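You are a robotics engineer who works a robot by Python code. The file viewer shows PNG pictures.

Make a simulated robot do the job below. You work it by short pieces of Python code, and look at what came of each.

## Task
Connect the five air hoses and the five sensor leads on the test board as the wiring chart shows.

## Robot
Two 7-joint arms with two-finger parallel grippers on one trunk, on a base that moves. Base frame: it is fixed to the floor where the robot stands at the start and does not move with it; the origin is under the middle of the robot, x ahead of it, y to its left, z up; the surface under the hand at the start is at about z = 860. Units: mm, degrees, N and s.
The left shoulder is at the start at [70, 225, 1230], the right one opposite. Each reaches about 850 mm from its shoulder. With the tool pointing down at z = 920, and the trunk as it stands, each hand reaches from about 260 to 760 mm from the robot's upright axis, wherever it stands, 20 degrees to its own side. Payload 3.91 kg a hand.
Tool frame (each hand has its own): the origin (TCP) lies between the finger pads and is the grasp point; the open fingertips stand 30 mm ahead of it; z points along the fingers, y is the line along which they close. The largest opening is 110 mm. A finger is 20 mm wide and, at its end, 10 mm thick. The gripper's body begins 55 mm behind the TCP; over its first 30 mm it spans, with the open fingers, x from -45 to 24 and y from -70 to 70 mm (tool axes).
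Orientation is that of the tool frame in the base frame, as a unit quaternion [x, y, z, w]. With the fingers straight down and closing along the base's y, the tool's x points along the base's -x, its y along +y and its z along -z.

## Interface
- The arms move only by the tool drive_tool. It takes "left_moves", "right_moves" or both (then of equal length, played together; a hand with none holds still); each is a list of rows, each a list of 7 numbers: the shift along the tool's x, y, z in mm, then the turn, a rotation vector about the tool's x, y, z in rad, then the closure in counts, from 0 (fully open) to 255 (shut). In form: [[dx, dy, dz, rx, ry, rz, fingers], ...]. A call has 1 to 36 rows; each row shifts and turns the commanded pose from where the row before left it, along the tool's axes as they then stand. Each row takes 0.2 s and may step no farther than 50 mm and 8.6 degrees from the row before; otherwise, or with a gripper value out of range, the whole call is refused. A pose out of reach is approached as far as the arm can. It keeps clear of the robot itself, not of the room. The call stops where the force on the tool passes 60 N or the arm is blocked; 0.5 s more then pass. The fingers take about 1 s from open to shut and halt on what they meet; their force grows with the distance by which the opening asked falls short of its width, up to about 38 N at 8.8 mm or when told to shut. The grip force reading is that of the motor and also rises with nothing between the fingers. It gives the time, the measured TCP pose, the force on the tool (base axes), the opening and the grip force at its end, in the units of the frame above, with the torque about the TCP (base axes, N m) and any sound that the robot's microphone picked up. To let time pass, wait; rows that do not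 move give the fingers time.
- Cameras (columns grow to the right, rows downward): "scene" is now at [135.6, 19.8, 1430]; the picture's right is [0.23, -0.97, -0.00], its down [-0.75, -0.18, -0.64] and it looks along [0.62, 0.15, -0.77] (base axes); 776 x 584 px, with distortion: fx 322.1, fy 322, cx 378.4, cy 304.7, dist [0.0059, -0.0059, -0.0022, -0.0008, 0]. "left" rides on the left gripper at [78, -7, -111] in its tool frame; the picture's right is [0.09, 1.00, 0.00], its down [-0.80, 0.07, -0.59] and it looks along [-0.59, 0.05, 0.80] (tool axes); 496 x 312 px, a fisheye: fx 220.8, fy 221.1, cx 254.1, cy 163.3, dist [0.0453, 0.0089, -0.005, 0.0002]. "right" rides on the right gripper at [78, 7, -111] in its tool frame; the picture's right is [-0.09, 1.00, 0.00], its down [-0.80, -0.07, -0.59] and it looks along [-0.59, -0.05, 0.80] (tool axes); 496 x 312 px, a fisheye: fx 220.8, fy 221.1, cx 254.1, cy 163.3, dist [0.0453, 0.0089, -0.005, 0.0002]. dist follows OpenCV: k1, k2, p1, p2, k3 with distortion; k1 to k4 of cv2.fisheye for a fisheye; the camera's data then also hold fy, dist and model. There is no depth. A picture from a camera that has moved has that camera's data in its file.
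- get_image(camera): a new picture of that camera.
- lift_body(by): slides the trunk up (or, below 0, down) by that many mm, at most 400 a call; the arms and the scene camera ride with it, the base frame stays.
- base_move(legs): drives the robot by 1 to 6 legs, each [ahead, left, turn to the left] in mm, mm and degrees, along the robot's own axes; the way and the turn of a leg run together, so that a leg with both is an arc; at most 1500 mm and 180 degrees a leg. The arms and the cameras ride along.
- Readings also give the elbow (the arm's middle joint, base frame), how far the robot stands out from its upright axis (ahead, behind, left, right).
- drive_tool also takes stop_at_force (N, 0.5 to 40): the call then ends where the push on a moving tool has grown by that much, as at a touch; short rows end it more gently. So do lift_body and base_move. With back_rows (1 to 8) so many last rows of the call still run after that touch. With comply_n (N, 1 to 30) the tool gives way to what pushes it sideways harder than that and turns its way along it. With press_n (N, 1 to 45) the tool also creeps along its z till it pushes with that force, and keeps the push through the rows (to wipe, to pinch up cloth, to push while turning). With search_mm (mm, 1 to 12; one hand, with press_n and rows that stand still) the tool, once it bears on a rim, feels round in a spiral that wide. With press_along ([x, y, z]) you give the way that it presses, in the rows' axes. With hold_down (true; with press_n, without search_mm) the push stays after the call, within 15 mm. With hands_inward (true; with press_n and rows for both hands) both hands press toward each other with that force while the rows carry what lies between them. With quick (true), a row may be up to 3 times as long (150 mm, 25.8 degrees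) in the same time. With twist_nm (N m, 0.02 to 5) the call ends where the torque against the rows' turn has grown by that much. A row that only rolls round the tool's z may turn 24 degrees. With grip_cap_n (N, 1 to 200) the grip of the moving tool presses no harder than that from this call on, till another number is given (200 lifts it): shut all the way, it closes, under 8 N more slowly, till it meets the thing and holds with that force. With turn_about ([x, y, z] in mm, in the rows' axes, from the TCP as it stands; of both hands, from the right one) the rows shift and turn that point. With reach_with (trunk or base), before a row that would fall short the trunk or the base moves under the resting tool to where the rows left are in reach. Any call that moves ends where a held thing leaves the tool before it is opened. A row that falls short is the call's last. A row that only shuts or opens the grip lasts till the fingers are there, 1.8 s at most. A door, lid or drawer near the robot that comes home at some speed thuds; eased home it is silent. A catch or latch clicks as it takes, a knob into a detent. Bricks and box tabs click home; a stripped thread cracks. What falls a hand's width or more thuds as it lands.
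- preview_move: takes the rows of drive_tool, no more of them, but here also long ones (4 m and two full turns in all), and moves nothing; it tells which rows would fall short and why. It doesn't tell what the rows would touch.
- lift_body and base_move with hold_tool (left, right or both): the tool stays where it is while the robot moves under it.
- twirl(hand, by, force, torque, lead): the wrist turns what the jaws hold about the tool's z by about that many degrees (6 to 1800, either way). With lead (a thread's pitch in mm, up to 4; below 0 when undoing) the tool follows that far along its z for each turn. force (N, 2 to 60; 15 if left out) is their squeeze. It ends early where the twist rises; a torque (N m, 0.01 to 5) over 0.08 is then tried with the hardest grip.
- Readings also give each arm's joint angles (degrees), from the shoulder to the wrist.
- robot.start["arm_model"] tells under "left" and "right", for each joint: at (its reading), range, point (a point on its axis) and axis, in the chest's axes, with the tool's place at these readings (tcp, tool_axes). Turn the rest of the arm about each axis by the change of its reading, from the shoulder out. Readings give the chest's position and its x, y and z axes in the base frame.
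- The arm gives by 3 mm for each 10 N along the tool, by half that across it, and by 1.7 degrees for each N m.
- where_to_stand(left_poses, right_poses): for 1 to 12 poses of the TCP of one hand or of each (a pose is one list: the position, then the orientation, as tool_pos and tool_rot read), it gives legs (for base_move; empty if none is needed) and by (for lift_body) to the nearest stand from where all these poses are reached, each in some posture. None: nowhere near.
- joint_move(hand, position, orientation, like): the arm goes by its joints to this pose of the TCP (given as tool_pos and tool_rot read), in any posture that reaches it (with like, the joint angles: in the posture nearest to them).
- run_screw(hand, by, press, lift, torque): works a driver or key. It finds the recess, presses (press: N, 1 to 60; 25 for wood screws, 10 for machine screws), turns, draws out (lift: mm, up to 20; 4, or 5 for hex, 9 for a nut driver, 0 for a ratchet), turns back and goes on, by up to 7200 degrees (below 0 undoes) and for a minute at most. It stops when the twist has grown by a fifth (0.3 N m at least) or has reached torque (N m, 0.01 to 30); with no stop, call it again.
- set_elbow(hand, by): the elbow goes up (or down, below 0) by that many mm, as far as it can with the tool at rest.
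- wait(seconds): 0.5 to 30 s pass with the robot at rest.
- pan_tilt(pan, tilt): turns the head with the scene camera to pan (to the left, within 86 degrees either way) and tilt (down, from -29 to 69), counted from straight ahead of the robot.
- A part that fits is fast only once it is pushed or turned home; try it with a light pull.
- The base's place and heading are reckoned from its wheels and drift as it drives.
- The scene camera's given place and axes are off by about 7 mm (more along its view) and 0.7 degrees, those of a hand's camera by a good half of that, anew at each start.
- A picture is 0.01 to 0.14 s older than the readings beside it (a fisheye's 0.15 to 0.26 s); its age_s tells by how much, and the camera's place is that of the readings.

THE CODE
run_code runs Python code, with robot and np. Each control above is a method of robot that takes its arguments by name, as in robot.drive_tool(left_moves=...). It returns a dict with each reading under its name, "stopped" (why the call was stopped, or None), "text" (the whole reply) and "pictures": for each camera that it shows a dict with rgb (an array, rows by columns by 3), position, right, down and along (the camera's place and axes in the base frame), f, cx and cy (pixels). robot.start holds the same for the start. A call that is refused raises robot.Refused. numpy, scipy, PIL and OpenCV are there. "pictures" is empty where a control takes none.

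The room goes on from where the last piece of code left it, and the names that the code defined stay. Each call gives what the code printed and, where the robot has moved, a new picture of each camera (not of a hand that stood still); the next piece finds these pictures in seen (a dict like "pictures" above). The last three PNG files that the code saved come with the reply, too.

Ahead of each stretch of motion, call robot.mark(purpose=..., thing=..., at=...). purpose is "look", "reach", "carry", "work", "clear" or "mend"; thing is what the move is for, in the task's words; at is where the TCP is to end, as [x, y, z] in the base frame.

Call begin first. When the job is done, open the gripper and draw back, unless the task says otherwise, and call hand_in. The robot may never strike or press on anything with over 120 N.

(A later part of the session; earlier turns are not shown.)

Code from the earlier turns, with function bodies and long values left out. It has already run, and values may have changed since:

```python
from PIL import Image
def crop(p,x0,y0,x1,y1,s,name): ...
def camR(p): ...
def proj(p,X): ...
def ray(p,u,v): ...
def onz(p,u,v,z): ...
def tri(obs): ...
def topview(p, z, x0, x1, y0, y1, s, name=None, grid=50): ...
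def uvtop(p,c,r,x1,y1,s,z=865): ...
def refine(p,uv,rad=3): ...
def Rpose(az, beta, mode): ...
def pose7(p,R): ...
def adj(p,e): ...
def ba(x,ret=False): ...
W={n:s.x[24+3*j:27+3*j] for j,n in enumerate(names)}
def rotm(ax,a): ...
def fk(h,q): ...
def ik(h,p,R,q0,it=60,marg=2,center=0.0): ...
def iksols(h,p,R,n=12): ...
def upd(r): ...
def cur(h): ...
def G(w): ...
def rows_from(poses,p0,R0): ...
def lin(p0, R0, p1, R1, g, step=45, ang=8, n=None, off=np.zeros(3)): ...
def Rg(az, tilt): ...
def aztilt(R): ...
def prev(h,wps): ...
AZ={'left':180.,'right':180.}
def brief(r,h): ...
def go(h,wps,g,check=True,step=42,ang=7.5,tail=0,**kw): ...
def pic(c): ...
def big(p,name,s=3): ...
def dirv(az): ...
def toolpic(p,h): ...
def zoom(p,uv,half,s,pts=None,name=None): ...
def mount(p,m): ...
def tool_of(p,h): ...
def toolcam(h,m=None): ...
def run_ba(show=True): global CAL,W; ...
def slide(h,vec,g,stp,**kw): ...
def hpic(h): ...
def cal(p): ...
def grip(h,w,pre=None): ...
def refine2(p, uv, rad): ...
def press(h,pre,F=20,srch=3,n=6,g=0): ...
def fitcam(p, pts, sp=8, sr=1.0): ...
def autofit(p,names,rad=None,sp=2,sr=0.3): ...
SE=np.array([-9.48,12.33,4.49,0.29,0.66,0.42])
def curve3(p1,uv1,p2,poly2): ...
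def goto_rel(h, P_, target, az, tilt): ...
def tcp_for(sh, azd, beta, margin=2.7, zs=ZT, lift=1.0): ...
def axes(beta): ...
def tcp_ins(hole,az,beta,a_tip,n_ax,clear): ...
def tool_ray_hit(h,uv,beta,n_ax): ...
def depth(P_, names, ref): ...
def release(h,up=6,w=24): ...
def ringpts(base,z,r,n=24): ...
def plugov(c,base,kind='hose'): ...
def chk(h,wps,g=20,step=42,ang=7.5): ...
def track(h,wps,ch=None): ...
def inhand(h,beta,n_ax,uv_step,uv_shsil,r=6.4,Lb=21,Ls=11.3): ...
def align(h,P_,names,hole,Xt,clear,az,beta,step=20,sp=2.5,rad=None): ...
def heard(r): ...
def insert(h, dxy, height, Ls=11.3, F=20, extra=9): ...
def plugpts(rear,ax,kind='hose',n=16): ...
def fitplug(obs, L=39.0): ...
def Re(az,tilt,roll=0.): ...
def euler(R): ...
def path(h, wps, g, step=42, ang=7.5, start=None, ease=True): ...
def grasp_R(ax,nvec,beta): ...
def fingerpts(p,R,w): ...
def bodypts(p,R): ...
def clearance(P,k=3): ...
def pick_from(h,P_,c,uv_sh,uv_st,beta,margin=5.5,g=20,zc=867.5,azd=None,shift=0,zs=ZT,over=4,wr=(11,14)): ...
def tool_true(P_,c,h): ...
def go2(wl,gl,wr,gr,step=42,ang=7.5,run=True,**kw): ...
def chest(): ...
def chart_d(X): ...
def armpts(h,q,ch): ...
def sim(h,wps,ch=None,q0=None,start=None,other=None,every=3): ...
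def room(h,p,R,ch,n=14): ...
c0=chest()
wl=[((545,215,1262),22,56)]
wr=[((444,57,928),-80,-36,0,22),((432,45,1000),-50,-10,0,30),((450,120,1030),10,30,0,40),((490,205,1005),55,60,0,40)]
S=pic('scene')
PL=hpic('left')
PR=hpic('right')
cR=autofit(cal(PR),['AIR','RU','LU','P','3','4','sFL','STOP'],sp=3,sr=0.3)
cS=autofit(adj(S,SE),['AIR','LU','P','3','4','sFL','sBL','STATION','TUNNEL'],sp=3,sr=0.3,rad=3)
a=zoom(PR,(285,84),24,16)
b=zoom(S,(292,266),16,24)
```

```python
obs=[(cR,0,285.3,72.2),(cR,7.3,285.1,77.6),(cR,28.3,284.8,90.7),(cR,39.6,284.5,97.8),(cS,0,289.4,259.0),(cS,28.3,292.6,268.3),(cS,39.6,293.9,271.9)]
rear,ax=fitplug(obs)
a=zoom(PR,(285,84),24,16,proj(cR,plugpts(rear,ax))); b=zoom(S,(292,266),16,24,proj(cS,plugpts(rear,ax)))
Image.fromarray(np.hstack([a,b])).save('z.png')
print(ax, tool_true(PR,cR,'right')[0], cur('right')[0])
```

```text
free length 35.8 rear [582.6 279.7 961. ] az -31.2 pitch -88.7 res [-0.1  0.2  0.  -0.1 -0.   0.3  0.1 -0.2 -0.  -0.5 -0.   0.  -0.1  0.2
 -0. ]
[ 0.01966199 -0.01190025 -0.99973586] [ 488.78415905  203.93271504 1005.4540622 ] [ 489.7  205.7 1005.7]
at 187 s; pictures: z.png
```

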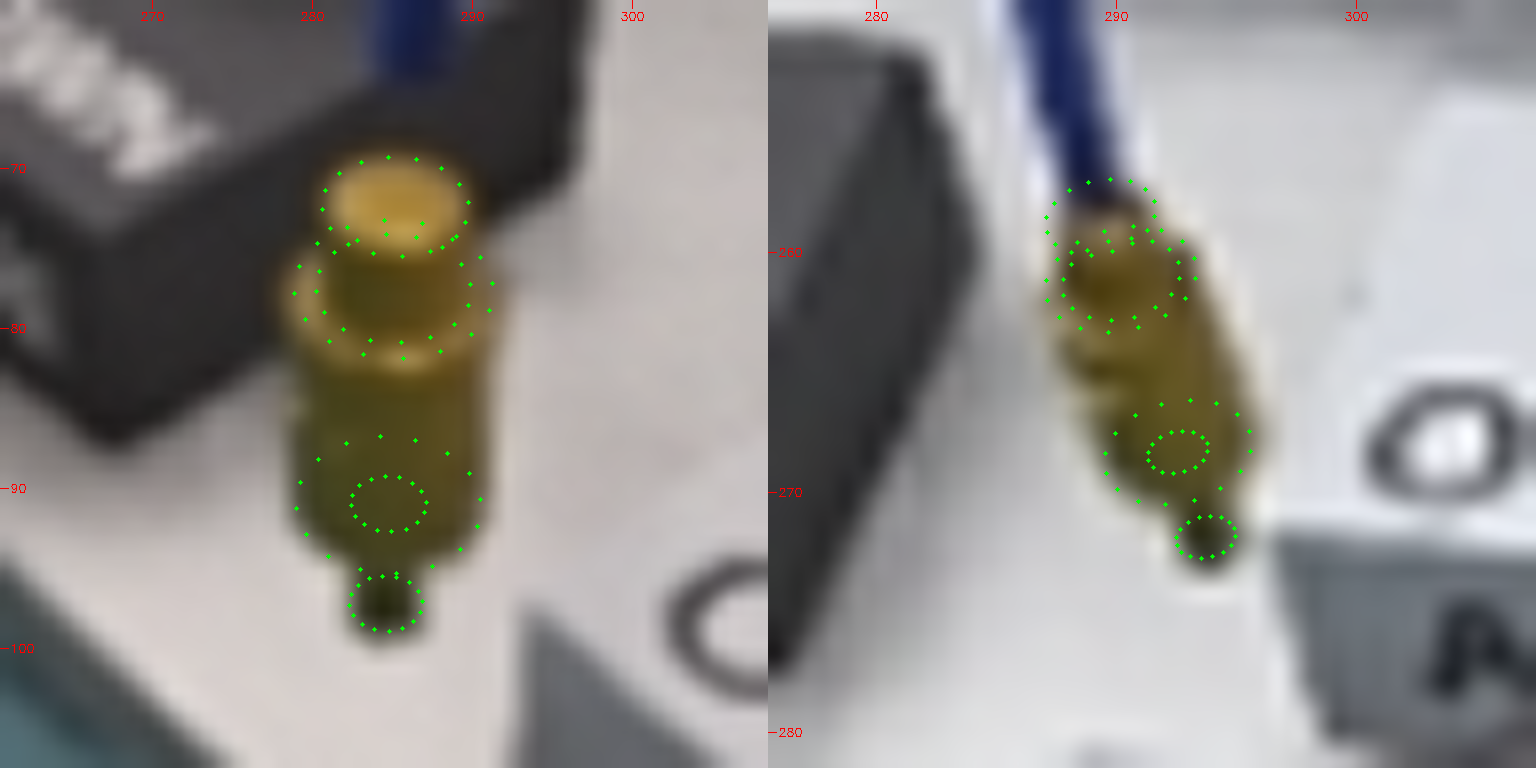

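```python
def tcp_air(sh,az,beta,a_sh,n_ax):
    a,n=axes(beta); return np.array(sh,float)-Rg(az,beta)@(a_sh*a+n_ax*n)
sh=rear+28.3*np.array([0,0,-1.])
tg=tcp_air(sh,55,60,28.8,-20.5); off=cur('right')[0]-tool_true(PR,cR,'right')[0]; print(tg,off)
robot.mark(purpose='reach',thing='air hose, free plug',at=[float(v) for v in np.round(tg)])
PR1,cR1=PR,cR
r=go('right',[(tg+off-24*dirv(55)+[0,0,3],55,60)],32,step=30)
PR=hpic('right'); cR=autofit(cal(PR),['AIR','RU','LU','P','3','4','sFL'],sp=3,sr=0.3)
big(PR,'r.png',2)
zoom(PR,proj(cR,rear+[0,0,-18]),32,12,proj(cR,plugpts(rear,np.array([0,0,-1.]))),'z.png');
```

```text
[570.81205378 262.87741251 961.54362941] [0.91584095 1.76728496 0.2459378 ]
t=188.0 right p=[557.2 244.8 965.8] az=55.1 tilt=60.0 roll=-0.1 F=[0.0, 0.3, 0.0] w=32.2 gf=0.1 q=[102.8, -5.6, -125.9, 80.6, -5.2, -16.8, -56.6] elbow=[361.7, -179.3, 1260.7] stop=None
   > right joints allow a turn about the tool's z of: [240.0, -60.0]
  cam fix [ 0.4  -2.6  -0.44 -0.18  0.02  0.11] res [0.8, 9.4, 0.8, 0.4, 0.3, 0.8, 1.4]
at 188 s; pictures: scene, right, r.png, z.png
```

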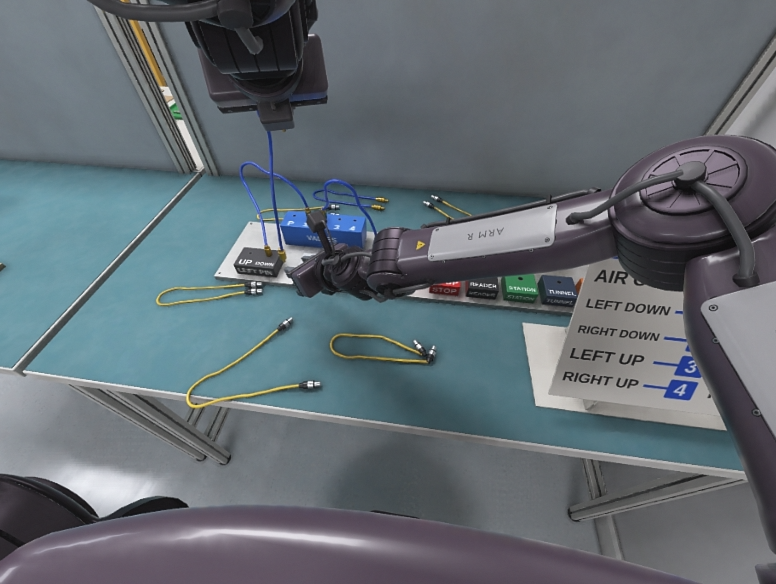

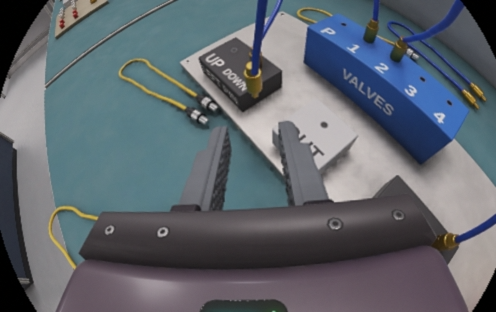

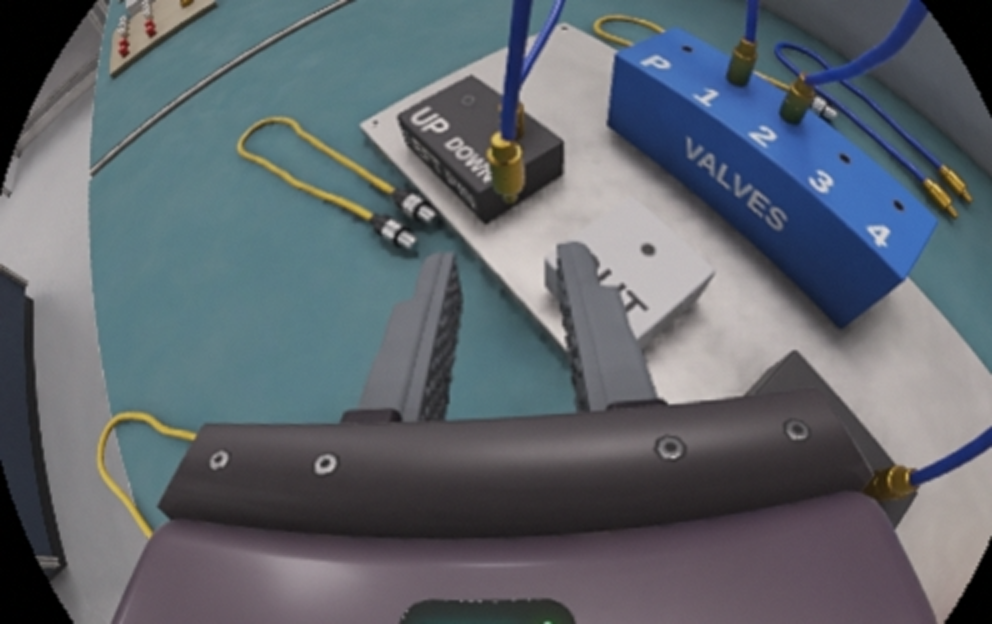

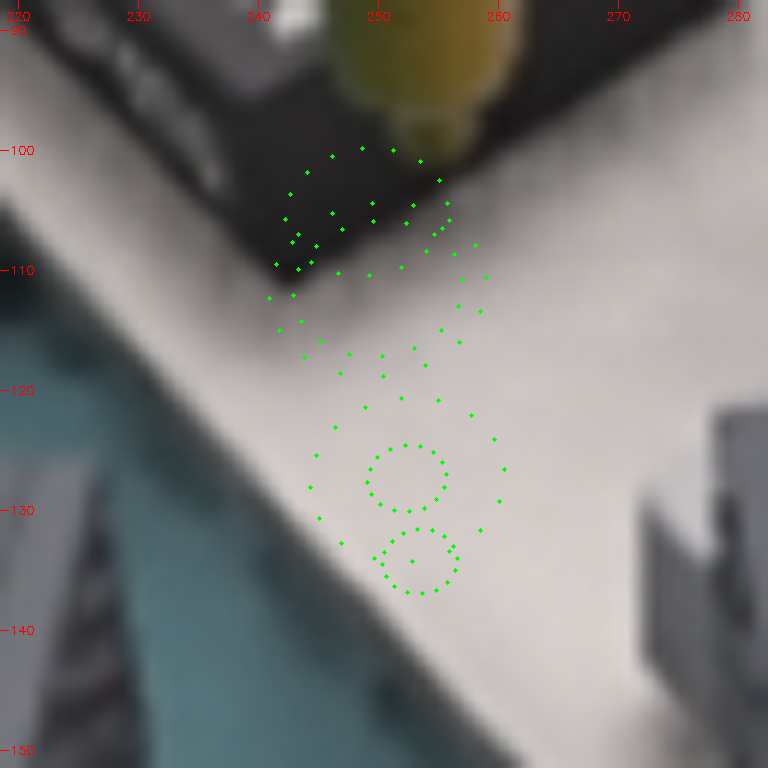

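```python
ims=[]
for k in range(8):
    PR=hpic('right'); ims.append(zoom(PR,(254,100),(40,60),3))
    r=upd(robot.wait(seconds=0.5))
print(r['clock'])
Image.fromarray(np.vstack([np.hstack(ims[:4]),np.hstack(ims[4:])])).save('z.png')
```

```text
195.5
at 195 s; pictures: scene, z.png
```

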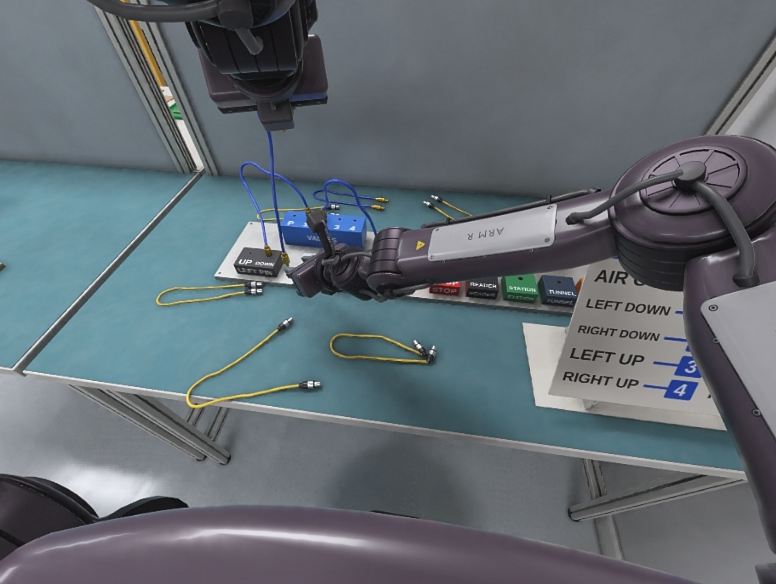

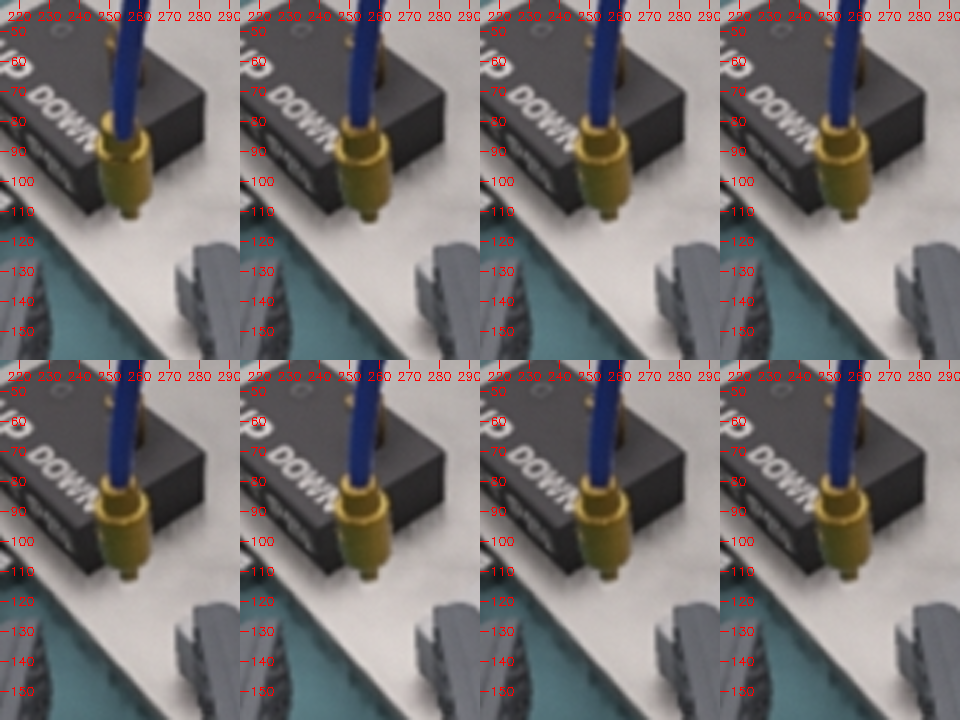

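```python
S=pic('scene'); PR=hpic('right'); PL=hpic('left')
cR=autofit(cal(PR),['AIR','LU','P','3','4','sFL','sBL'],sp=3,sr=0.3)
cS=autofit(adj(S,SE),['LU','P','sFL','sBL','STATION','TUNNEL'],sp=1,sr=0.1,rad=3)
a=zoom(PR,(255,96),24,16); b=zoom(S,(286,259),16,24)
Image.fromarray(np.hstack([a,b])).save('z.png'); crop(PL,190,60,310,180,7,'l.png')
```

```text
cam fix [-1.98 -2.78 -1.04  0.05 -0.21 -0.05] res [0.2, 0.3, 0.2, 0.1, 0.2, 2.2, 0.4]
  cam fix [-0.12 -0.02  0.01 -0.01  0.01  0.01] res [0.2, 0.3, 1.5, 0.4, 0.0, 0.1]
at 195 s; pictures: z.png, l.png
```

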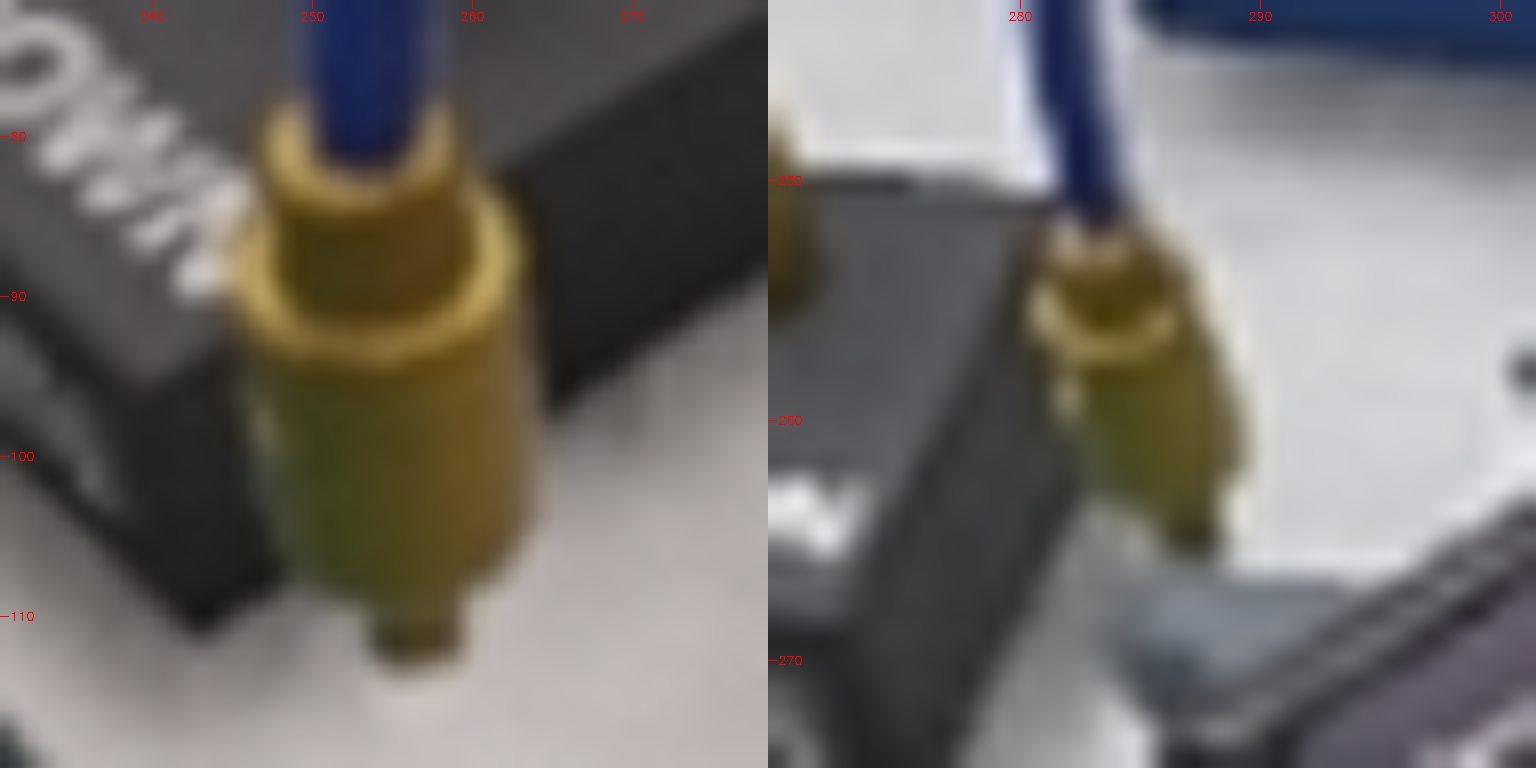

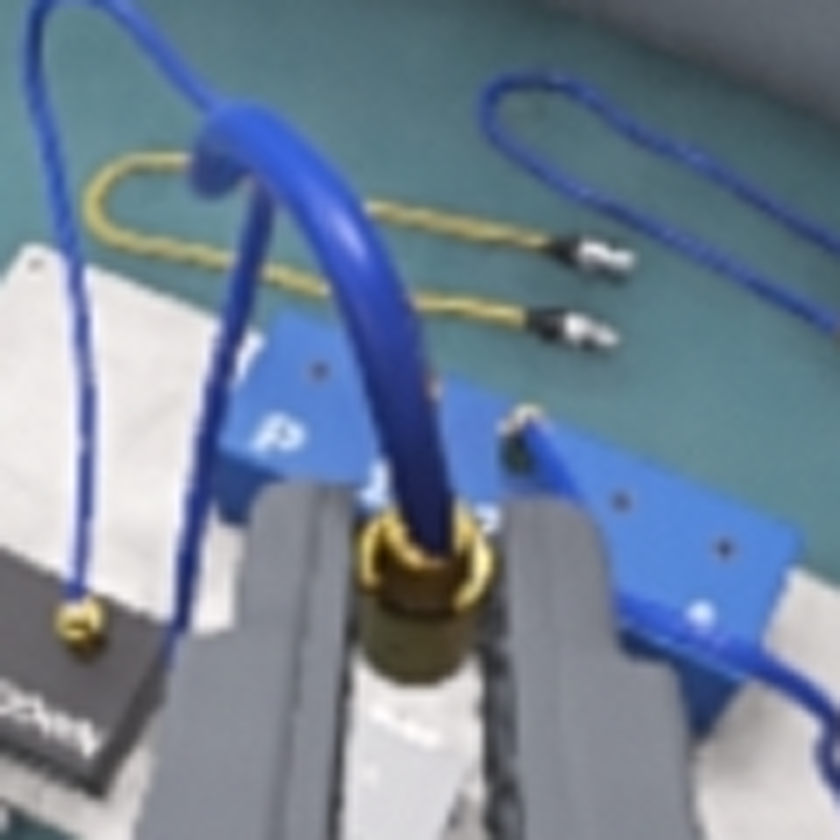

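```python
obs=[(cR,0,253.0,80.3),(cR,7.3,254.0,87.2),(cR,28.3,255.6,103.0),(cR,39.6,256.4,111),(cS,0,283.2,251.7),(cS,7.3,283.9,254.6),(cS,28.3,286.2,261.3),(cS,39.6,287.3,264.8)]
rear,ax=fitplug(obs)
a=zoom(PR,(255,96),24,16,proj(cR,plugpts(rear,ax))); b=zoom(S,(286,259),16,24,proj(cS,plugpts(rear,ax)))
Image.fromarray(np.hstack([a,b])).save('z.png')
print(ax, tool_true(PR,cR,'right')[0], cur('right')[0], np.linalg.norm(rear+7.3*ax-cR['position']))
cL=autofit(cal(PL),['LU','P','3','4','sFL','sBL','X1','X2','X3','sBM'],sp=3,sr=0.3); print(proj(cL,rear),proj(cL,rear+[0,0,30]))
```

```text
free length 36.6 rear [596.7 296.1 961.9] az 54.2 pitch -87.4 res [ 0.   0.1 -0.2 -0.4  0.   0.1  0.1 -0.3  0.3  0.1  0.3 -0.2  0.1  0.3
  0.   0.5 -0. ]
[ 0.02654091  0.03678464 -0.99897071] [556.51488884 242.22472501 966.22629215] [557.1 244.9 965.7] 171.39733211710106
  cam fix [ 0.64 -1.93 -0.23  0.   -0.06 -0.04] res [0.1, 0.2, 0.1, 0.0, 1.3, 0.7, 0.0, 0.0, 0.1, 2.8]
[214.52407009 174.2825242 ] [213.01241198 169.75244711]
at 195 s; pictures: z.png
```

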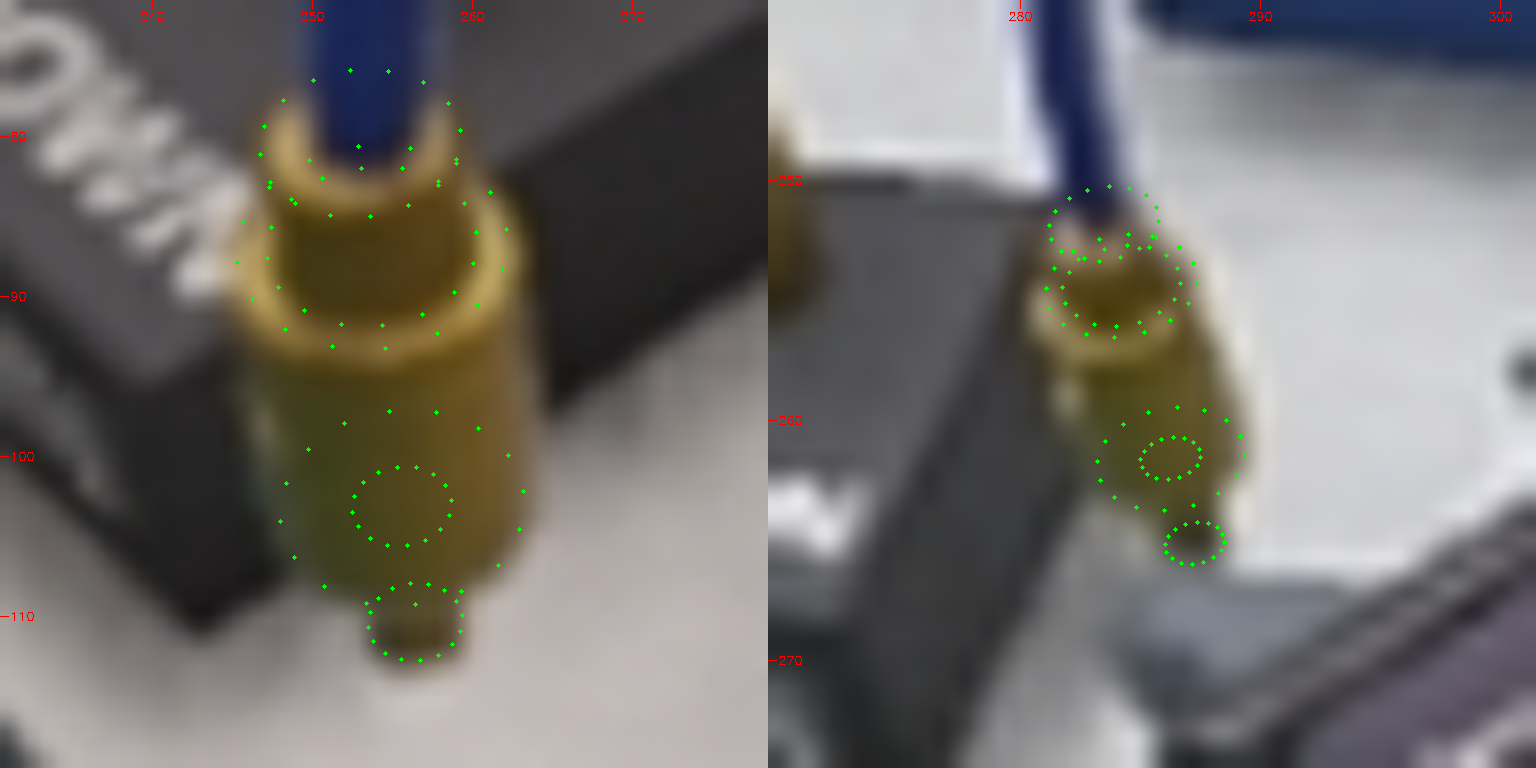

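```python
sh=np.array([597.2,296.7,961.3-28.3])
tg=tcp_air(sh,55,60,29.3,-20.5); off=cur('right')[0]-tool_true(PR,cR,'right')[0]; print(tg,off)
robot.mark(purpose='reach',thing='air hose, free plug',at=[float(v) for v in np.round(tg)])
r=go('right',[(tg+off,55,60)],30,step=22)
PRa=hpic('right')
r=grip('right',0)
PR=hpic('right'); PL=hpic('left'); S=pic('scene')
a=zoom(PRa,(255,135),32,12); b=zoom(PR,(255,135),32,12)
Image.fromarray(np.hstack([a,b])).save('z.png'); big(PL,'l.png',2)
```

```text
[585.44168305 279.90738309 962.3       ] [ 0.58511116  2.67527499 -0.52629215]
t=196.9 right p=[585.4 281.6 961.6] az=55.1 tilt=60.1 roll=0.2 F=[-0.5, -0.1, 0.1] w=30.2 gf=0.0 q=[92.8, -10.2, -118.0, 65.4, -10.0, -12.1, -66.3] elbow=[361.5, -155.3, 1213.4] stop=None
   > right joints allow a turn about the tool's z of: [190.0, -50.0]
t=197.7 right p=[585.8 281.7 961.4] az=55.2 tilt=60.0 roll=0.2 F=[-0.1, 0.0, -0.4] w=12.6 gf=37.7 q=[92.8, -10.2, -118.0, 65.2, -10.0, -12.0, -66.3] elbow=[362.4, -154.9, 1209.6] stop=None
   > right joints allow a turn about the tool's z of: [190.0, -50.0]
at 198 s; pictures: scene, right, z.png, l.png
```

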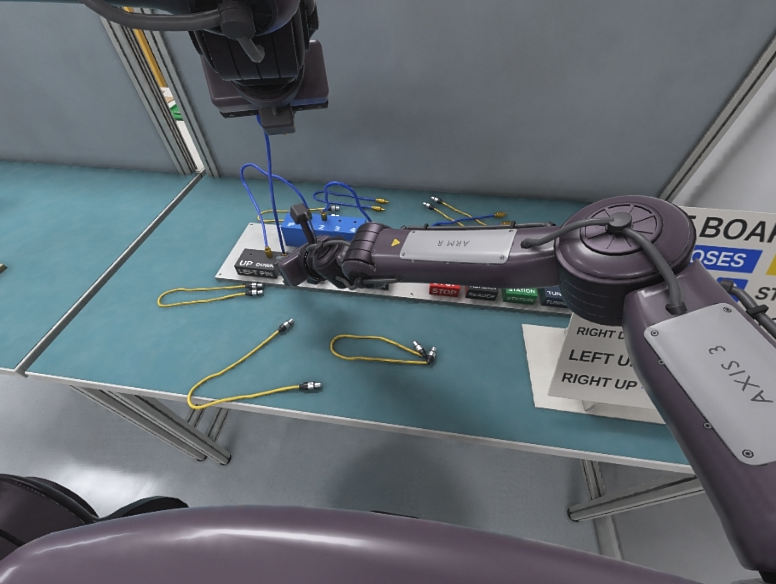

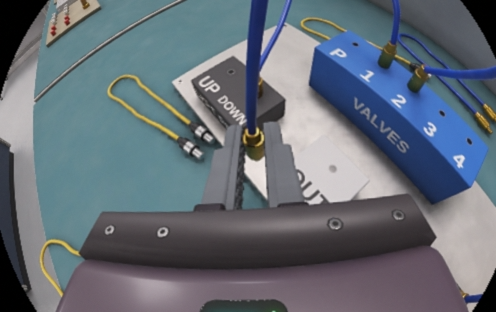

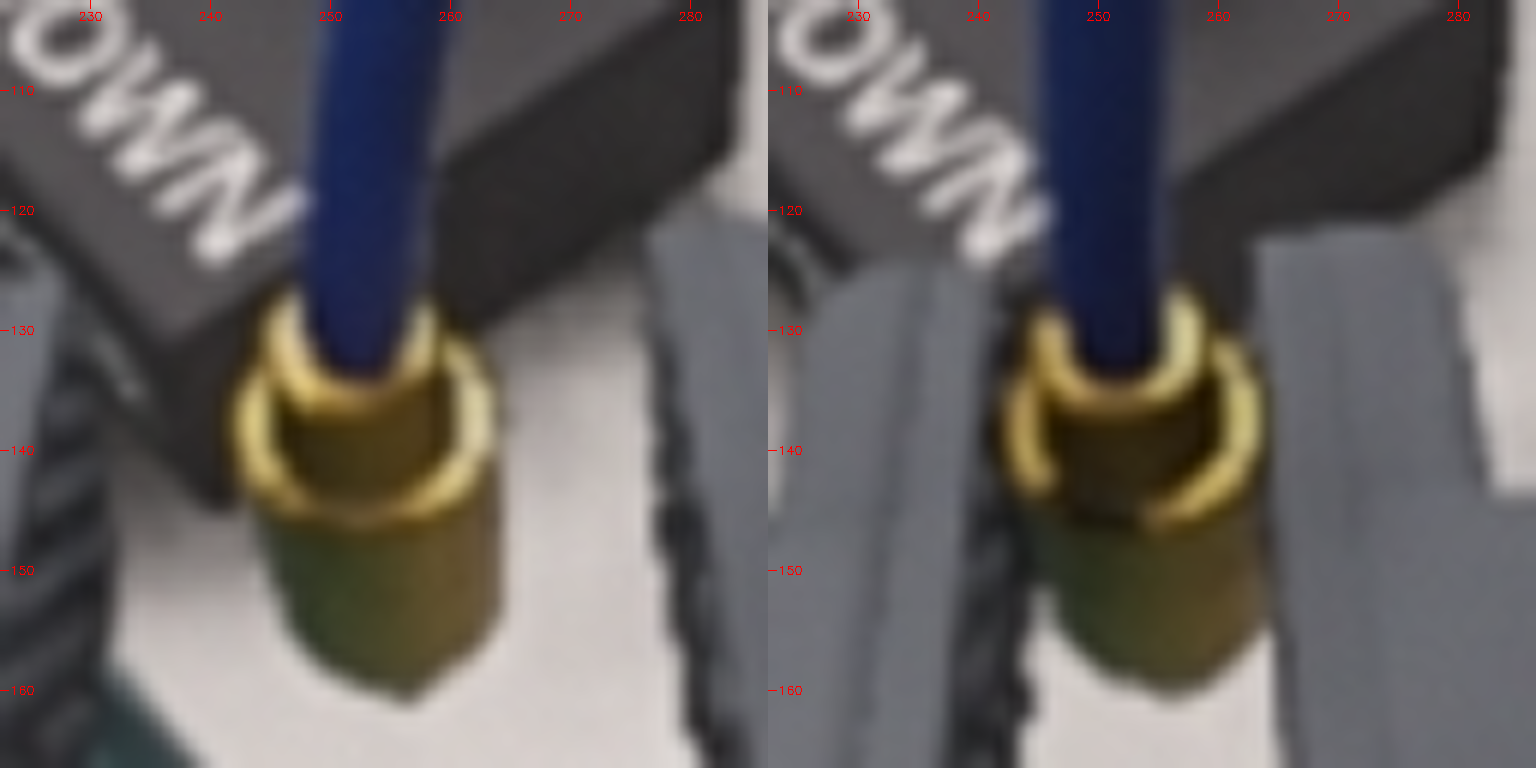

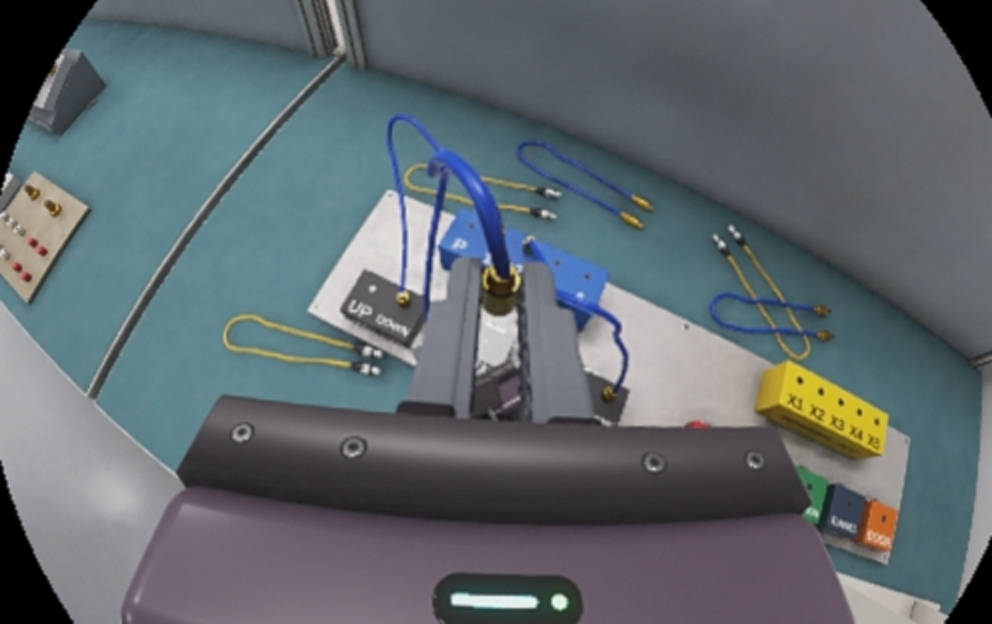

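```python
cRb=cR
cRa=autofit(cal(PRa),['AIR','LU','P','3','4','sBL'],sp=3,sr=0.3); cR=autofit(cal(PR),['AIR','LU','P','3','4','sBL'],sp=3,sr=0.3)
for ob in ([(cRb,254.0,87.2),(cRa,252.8,138.0)],[(cRb,253.0,80.3),(cRa,251.6,130.2)],[(cRb,254.0,87.2),(cRa,252.8,138.0),(cS,283.9,255.0)],[(cRb,253.0,80.3),(cRa,251.6,130.2),(cS,283.2,251.9)]):
    print(tri(ob))
p,R=tool_true(PRa,cRa,'right'); print(p)
Xst=tri([(cRb,254.0,87.2),(cRa,252.8,138.0),(cS,283.9,255.0)])[0]; a,n=axes(60); Xl=R.T@(Xst-p); print('step a,n,y',Xl@a,Xl@n,Xl[1])
for n_ in(-19,-20.5,-22): print(n_,tool_ray_hit('right',(252.8,138.2),60,n_)[1:],tool_ray_hit('right',(256.0,159.9),60,n_+6.4)[1:],tool_ray_hit('right',(256.3,161.0),60,n_+2.6)[1:])
```

```text
cam fix [-0.78 -2.14 -1.14  0.27 -0.3  -0.27] res [0.5, 0.1, 0.2, 0.2, 0.1, 1.4]
  cam fix [-0.88 -4.38 -1.36  0.34 -0.11  0.01] res [0.2, 0.3, 0.5, 0.1, 0.0, 1.6]
(array([597.50267917, 297.37306858, 952.94268393]), [array([-0.2, -0. ]), array([0.2, 0. ])])
(array([599.00376841, 300.01641668, 957.49066093]), [array([-0.2, -0. ]), array([0.2, 0. ])])
(array([597.85426499, 298.03046105, 951.97804399]), [array([-0.3,  0.2]), array([ 0.2, -0.2]), array([ 0., -0.])])
(array([597.86317108, 297.89804681, 960.3737066 ]), [array([-0. , -0.5]), array([0.5, 0.8]), array([-0.2,  0. ])])
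[585.56515482 280.34885376 961.57552514]
step a,n,y 9.76820520475913 -21.455140161184556 -0.17954750262595928
-19 (np.float64(6.0), np.float64(-0.1)) (np.float64(24.8), np.float64(0.3)) (np.float64(35.2), np.float64(-0.0))
-20.5 (np.float64(8.6), np.float64(-0.2)) (np.float64(28.1), np.float64(0.1)) (np.float64(38.5), np.float64(-0.2))
-22 (np.float64(11.2), np.float64(-0.4)) (np.float64(31.4), np.float64(-0.0)) (np.float64(41.9), np.float64(-0.3))
at 198 s; pictures: none, as the robot has not moved
```

```python
a,n=axes(60); XtR=41.3*a-21.4*n+np.array([0,-0.1,0])
off=cur('right')[0]-tool_true(PR,cR,'right')[0]
tg=W['AIR']+[0,0,8]-Rg(52,60)@XtR; print(tg,off)
robot.mark(purpose='carry',thing='air hose to AIR OUT',at=[float(v) for v in np.round(tg)])
r=go2([((585,205,1205),22,55)],0,[((615,258,962),53,60),(tg+off,52,60)],0,step=25)
PR=hpic('right'); PL=hpic('left')
cR=autofit(cal(PR),['LU','P','3','4','sBL','sFL'],sp=3,sr=0.3)
p,R=tool_true(PR,cR,'right'); print('tip-hole',p+R@XtR-W['AIR'])
big(PR,'r.png',2); big(PL,'l.png',2); zoom(PR,(255,150),32,12,proj(cR,W['AIR']),'z.png');
```

```text
[633.47483328 239.6272577  952.0924635 ] [ 0.52592724  2.42537235 -0.82061773]
4 every row is in reach
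t=199.5 left p=[ 584.5  206.5 1205.4] az=21.7 tilt=55.3 roll=-0.1 F=[0.1, -0.2, -0.3] w=12.6 gf=38.1 q=[145.9, 29.9, -125.1, 109.7, -74.8, -12.6, 2.5] elbow=[226.9, 359.2, 1420.1] stop=None
   > left joints allow a turn about the tool's z of: [180.0, -170.0]
   > right joints allow a turn about the tool's z of: [210.0, -130.0]
t=199.5 right p=[633.8 243.4 950.6] az=52.1 tilt=60.1 roll=-0.0 F=[0.2, -0.2, 0.0] w=12.6 gf=38.3 q=[92.4, -7.8, -121.6, 61.0, -7.1, -8.4, -65.0] elbow=[362.6, -166.3, 1210.0] stop=None
   > left joints allow a turn about the tool's z of: [180.0, -170.0]
   > right joints allow a turn about the tool's z of: [210.0, -130.0]
  cam fix [-1.22 -1.38 -0.5   0.26 -0.05 -0.22] res [0.5, 0.2, 0.1, 0.1, 2.9, 0.3]
tip-hole [-0.64438454  1.51804556  7.74159422]
at 199 s; pictures: scene, right, left, r.png, l.png, z.png
```

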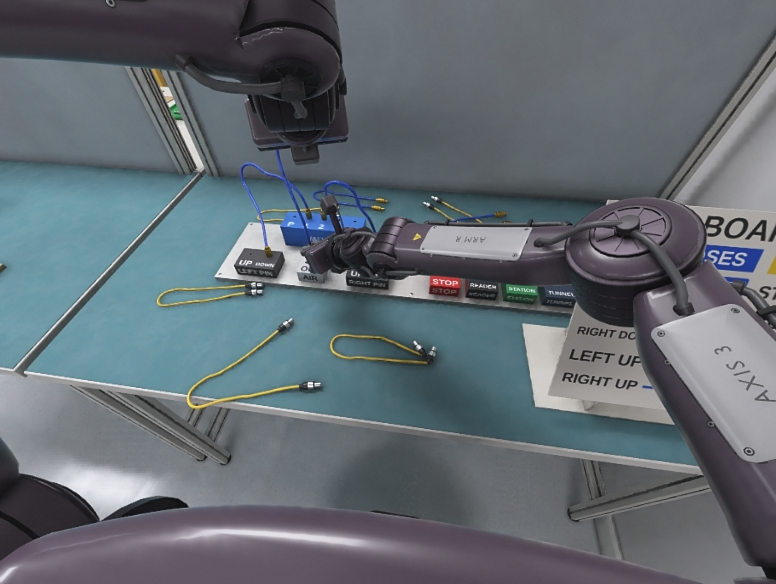

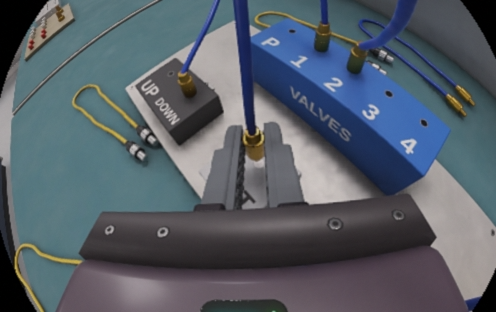

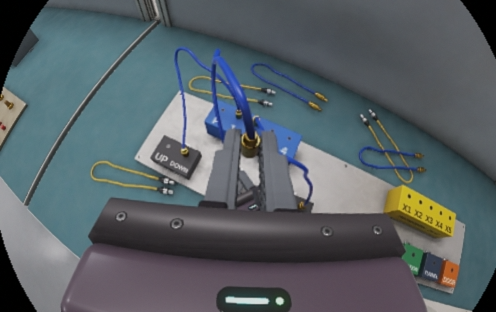

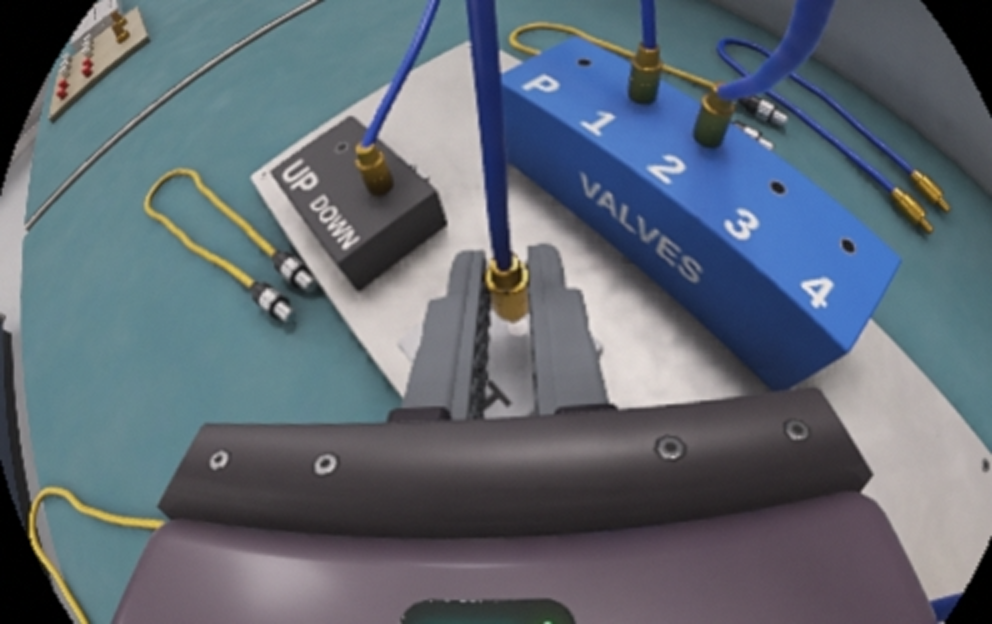

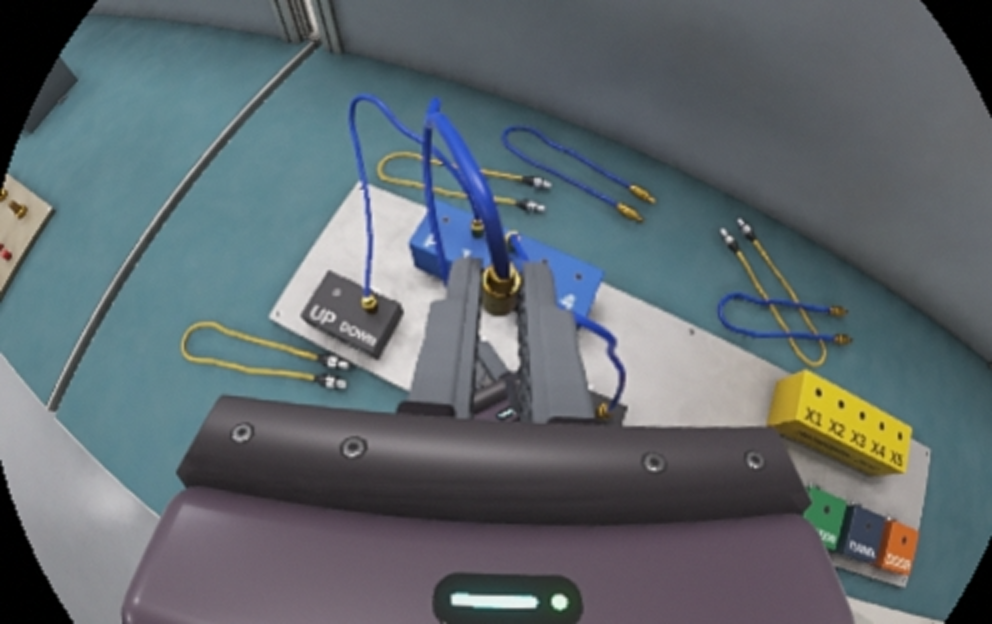

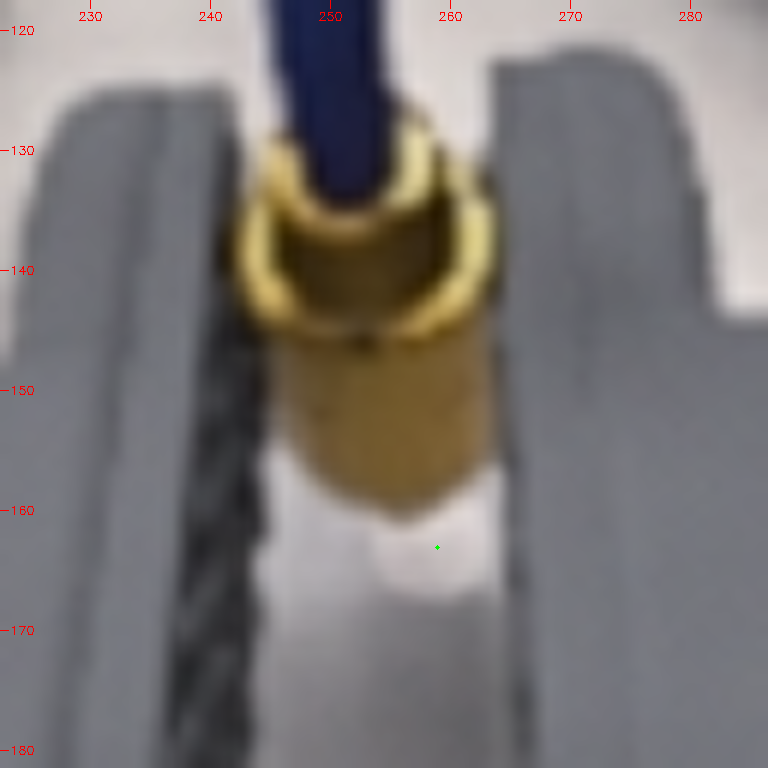

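```python
robot.mark(purpose='work',thing='air hose into AIR OUT',at=[634,242,930])
ok=insert('right',[0.6,-1.4],7.7); print(ok)
PR=hpic('right'); zoom(PR,(255,150),32,12,None,'z.png');
```

```text
t=201.9 right p=[634.1 242.  937.7] az=52.0 tilt=60.5 roll=-0.3 F=[-1.5, 0.8, 4.7] w=12.6 gf=38.3 q=[90.5, -8.2, -122.4, 59.4, -5.4, -8.2, -65.9] elbow=[364.0, -164.9, 1199.9] stop=None
   > right joints allow a turn about the tool's z of: [200.0, -130.0]
tip depth 5.2
t=204.1 right p=[634.2 241.2 929.2] az=52.0 tilt=61.5 roll=-0.2 F=[-4.0, -2.0, 21.4] w=12.6 gf=37.9 q=[87.4, -8.3, -121.0, 57.3, -4.5, -8.4, -69.2] elbow=[361.8, -164.2, 1185.2] stop=None
   > right joints allow a turn about the tool's z of: [190.0, -130.0]
   > heard: snap
tip depth 13.7
True
at 204 s; pictures: scene, right, z.png
```

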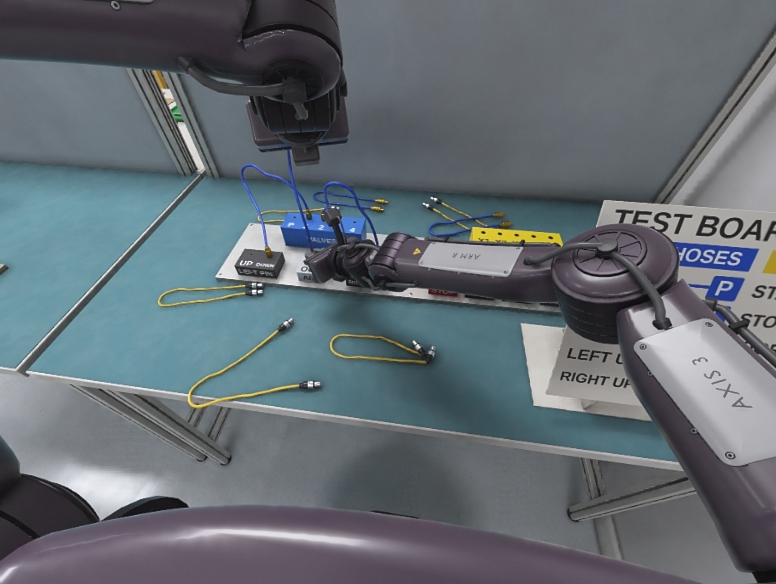

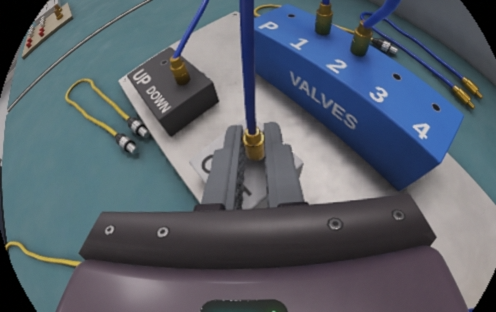

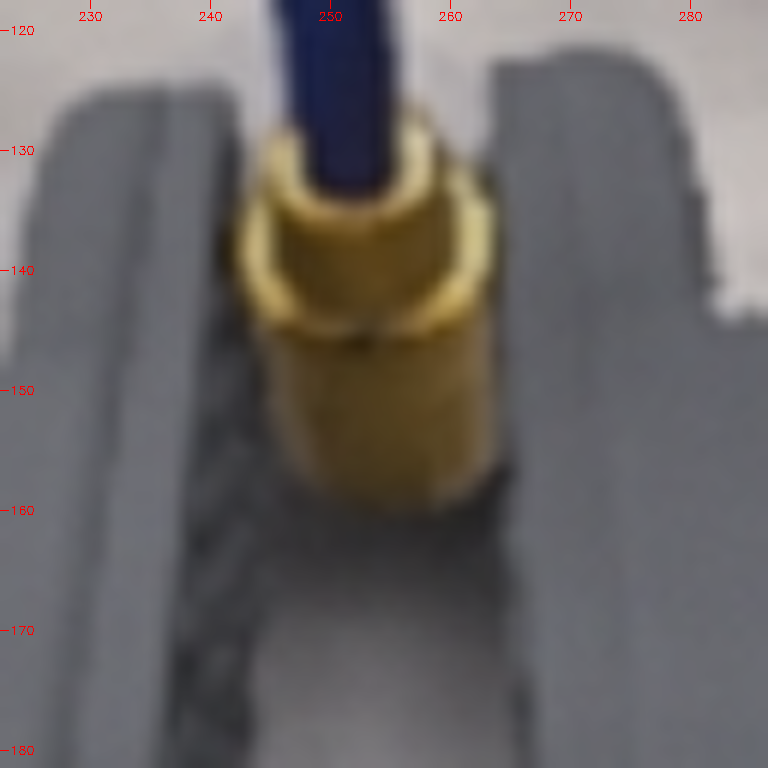

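```python
def go2(wl,gl,wr,gr,step=42,ang=7.5,run=True,dl=0,dr=0,stepl=None,stepr=None,**kw):
    hold=lambda h,g: (cur(h)[0],cur(h)[1],G(g))
    pl=[hold('left',gl)]*dl+(path('left',wl,gl,stepl or step,ang) if wl else [hold('left',gl)]); pr=[hold('right',gr)]*dr+(path('right',wr,gr,stepr or step,ang) if wr else [hold('right',gr)]); n=max(len(pl),len(pr))
    pl+=[pl[-1]]*(n-len(pl)); pr+=[pr[-1]]*(n-len(pr))
    a,b=rows_from(pl,*cur('left')),rows_from(pr,*cur('right'))
    t=robot.preview_move(left_moves=a[:36],right_moves=b[:36])['text']; print(n,t)
    if 'every row is in reach' not in t or not run: return None
    for i in range(0,n,36):
        r=upd(robot.drive_tool(left_moves=a[i:i+36],right_moves=b[i:i+36],**kw))
        if r['stopped']: break
    if wl: AZ['left']=wl[-1][1]
    if wr: AZ['right']=wr[-1][1]
    brief(r,'left'); brief(r,'right'); return r
def brief(r,h):
    p,R=cur(h); a,t,ro=euler(R); a+=360*np.round((AZ[h]-a)/360)
    print(f"t={r['clock']} {h} p={p} az={a:.1f} tilt={t:.1f} roll={ro:.1f} F={r[h+'_ft_force']} w={r[h+'_width']} gf={r[h+'_gripper_force']} q={r[h+'_joint angles']} elbow={r[h+'_elbow']} stop={r['stopped']}")
    known=('clock','left_','right_','trunk travel','robot x','stands out','chest','head pan','left joints allow','right joints allow')
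    for l in r['text'].split('\n'):
        if l.strip() and not l.startswith(known): print('   >',l)
robot.mark(purpose='clear',thing='air hose in AIR OUT',at=[520,50,1060])
r=release('right',up=8,w=26)
p,R=cur('right')
wr=[(p-70*R[:,2],52,60,0,26),((520,50,1060),52,52,0,32)]
wl=[((640,270,1130),20,55),((690,305,1020),18,55)]
robot.mark(purpose='carry',thing='air hose to P',at=[690,305,1020])
r=go2(wl,0,wr,26,dl=3,stepl=30)
S=pic('scene'); PL=hpic('left'); PR=hpic('right')
big(S,'s.png',2); big(PL,'l.png',2); big(PR,'r.png',2)
```

```text
t=205.0 right p=[632.4 240.7 925. ] az=51.1 tilt=60.2 roll=1.0 F=[-2.5, -0.8, 3.1] w=26.1 gf=0.1 q=[87.7, -8.1, -120.8, 57.8, -5.7, -8.0, -68.8] elbow=[364.4, -164.8, 1184.0] stop=None
13 every row is in reach
t=208.8 left p=[ 690.9  306.9 1020.3] az=18.1 tilt=55.2 roll=0.2 F=[-1.0, 0.7, -0.6] w=12.6 gf=37.7 q=[112.4, 45.5, -124.8, 92.5, -44.1, -34.4, -32.2] elbow=[280.9, 424.1, 1279.9] stop=None
t=208.8 right p=[ 521.5   50.5 1059.7] az=52.0 tilt=52.0 roll=-0.3 F=[0.9, 0.4, 0.2] w=32.4 gf=0.0 q=[117.7, 32.6, -117.4, 115.2, -24.7, -11.0, -59.9] elbow=[309.1, -371.5, 1319.9] stop=None
at 209 s; pictures: scene, right, left, s.png, l.png, r.png
```

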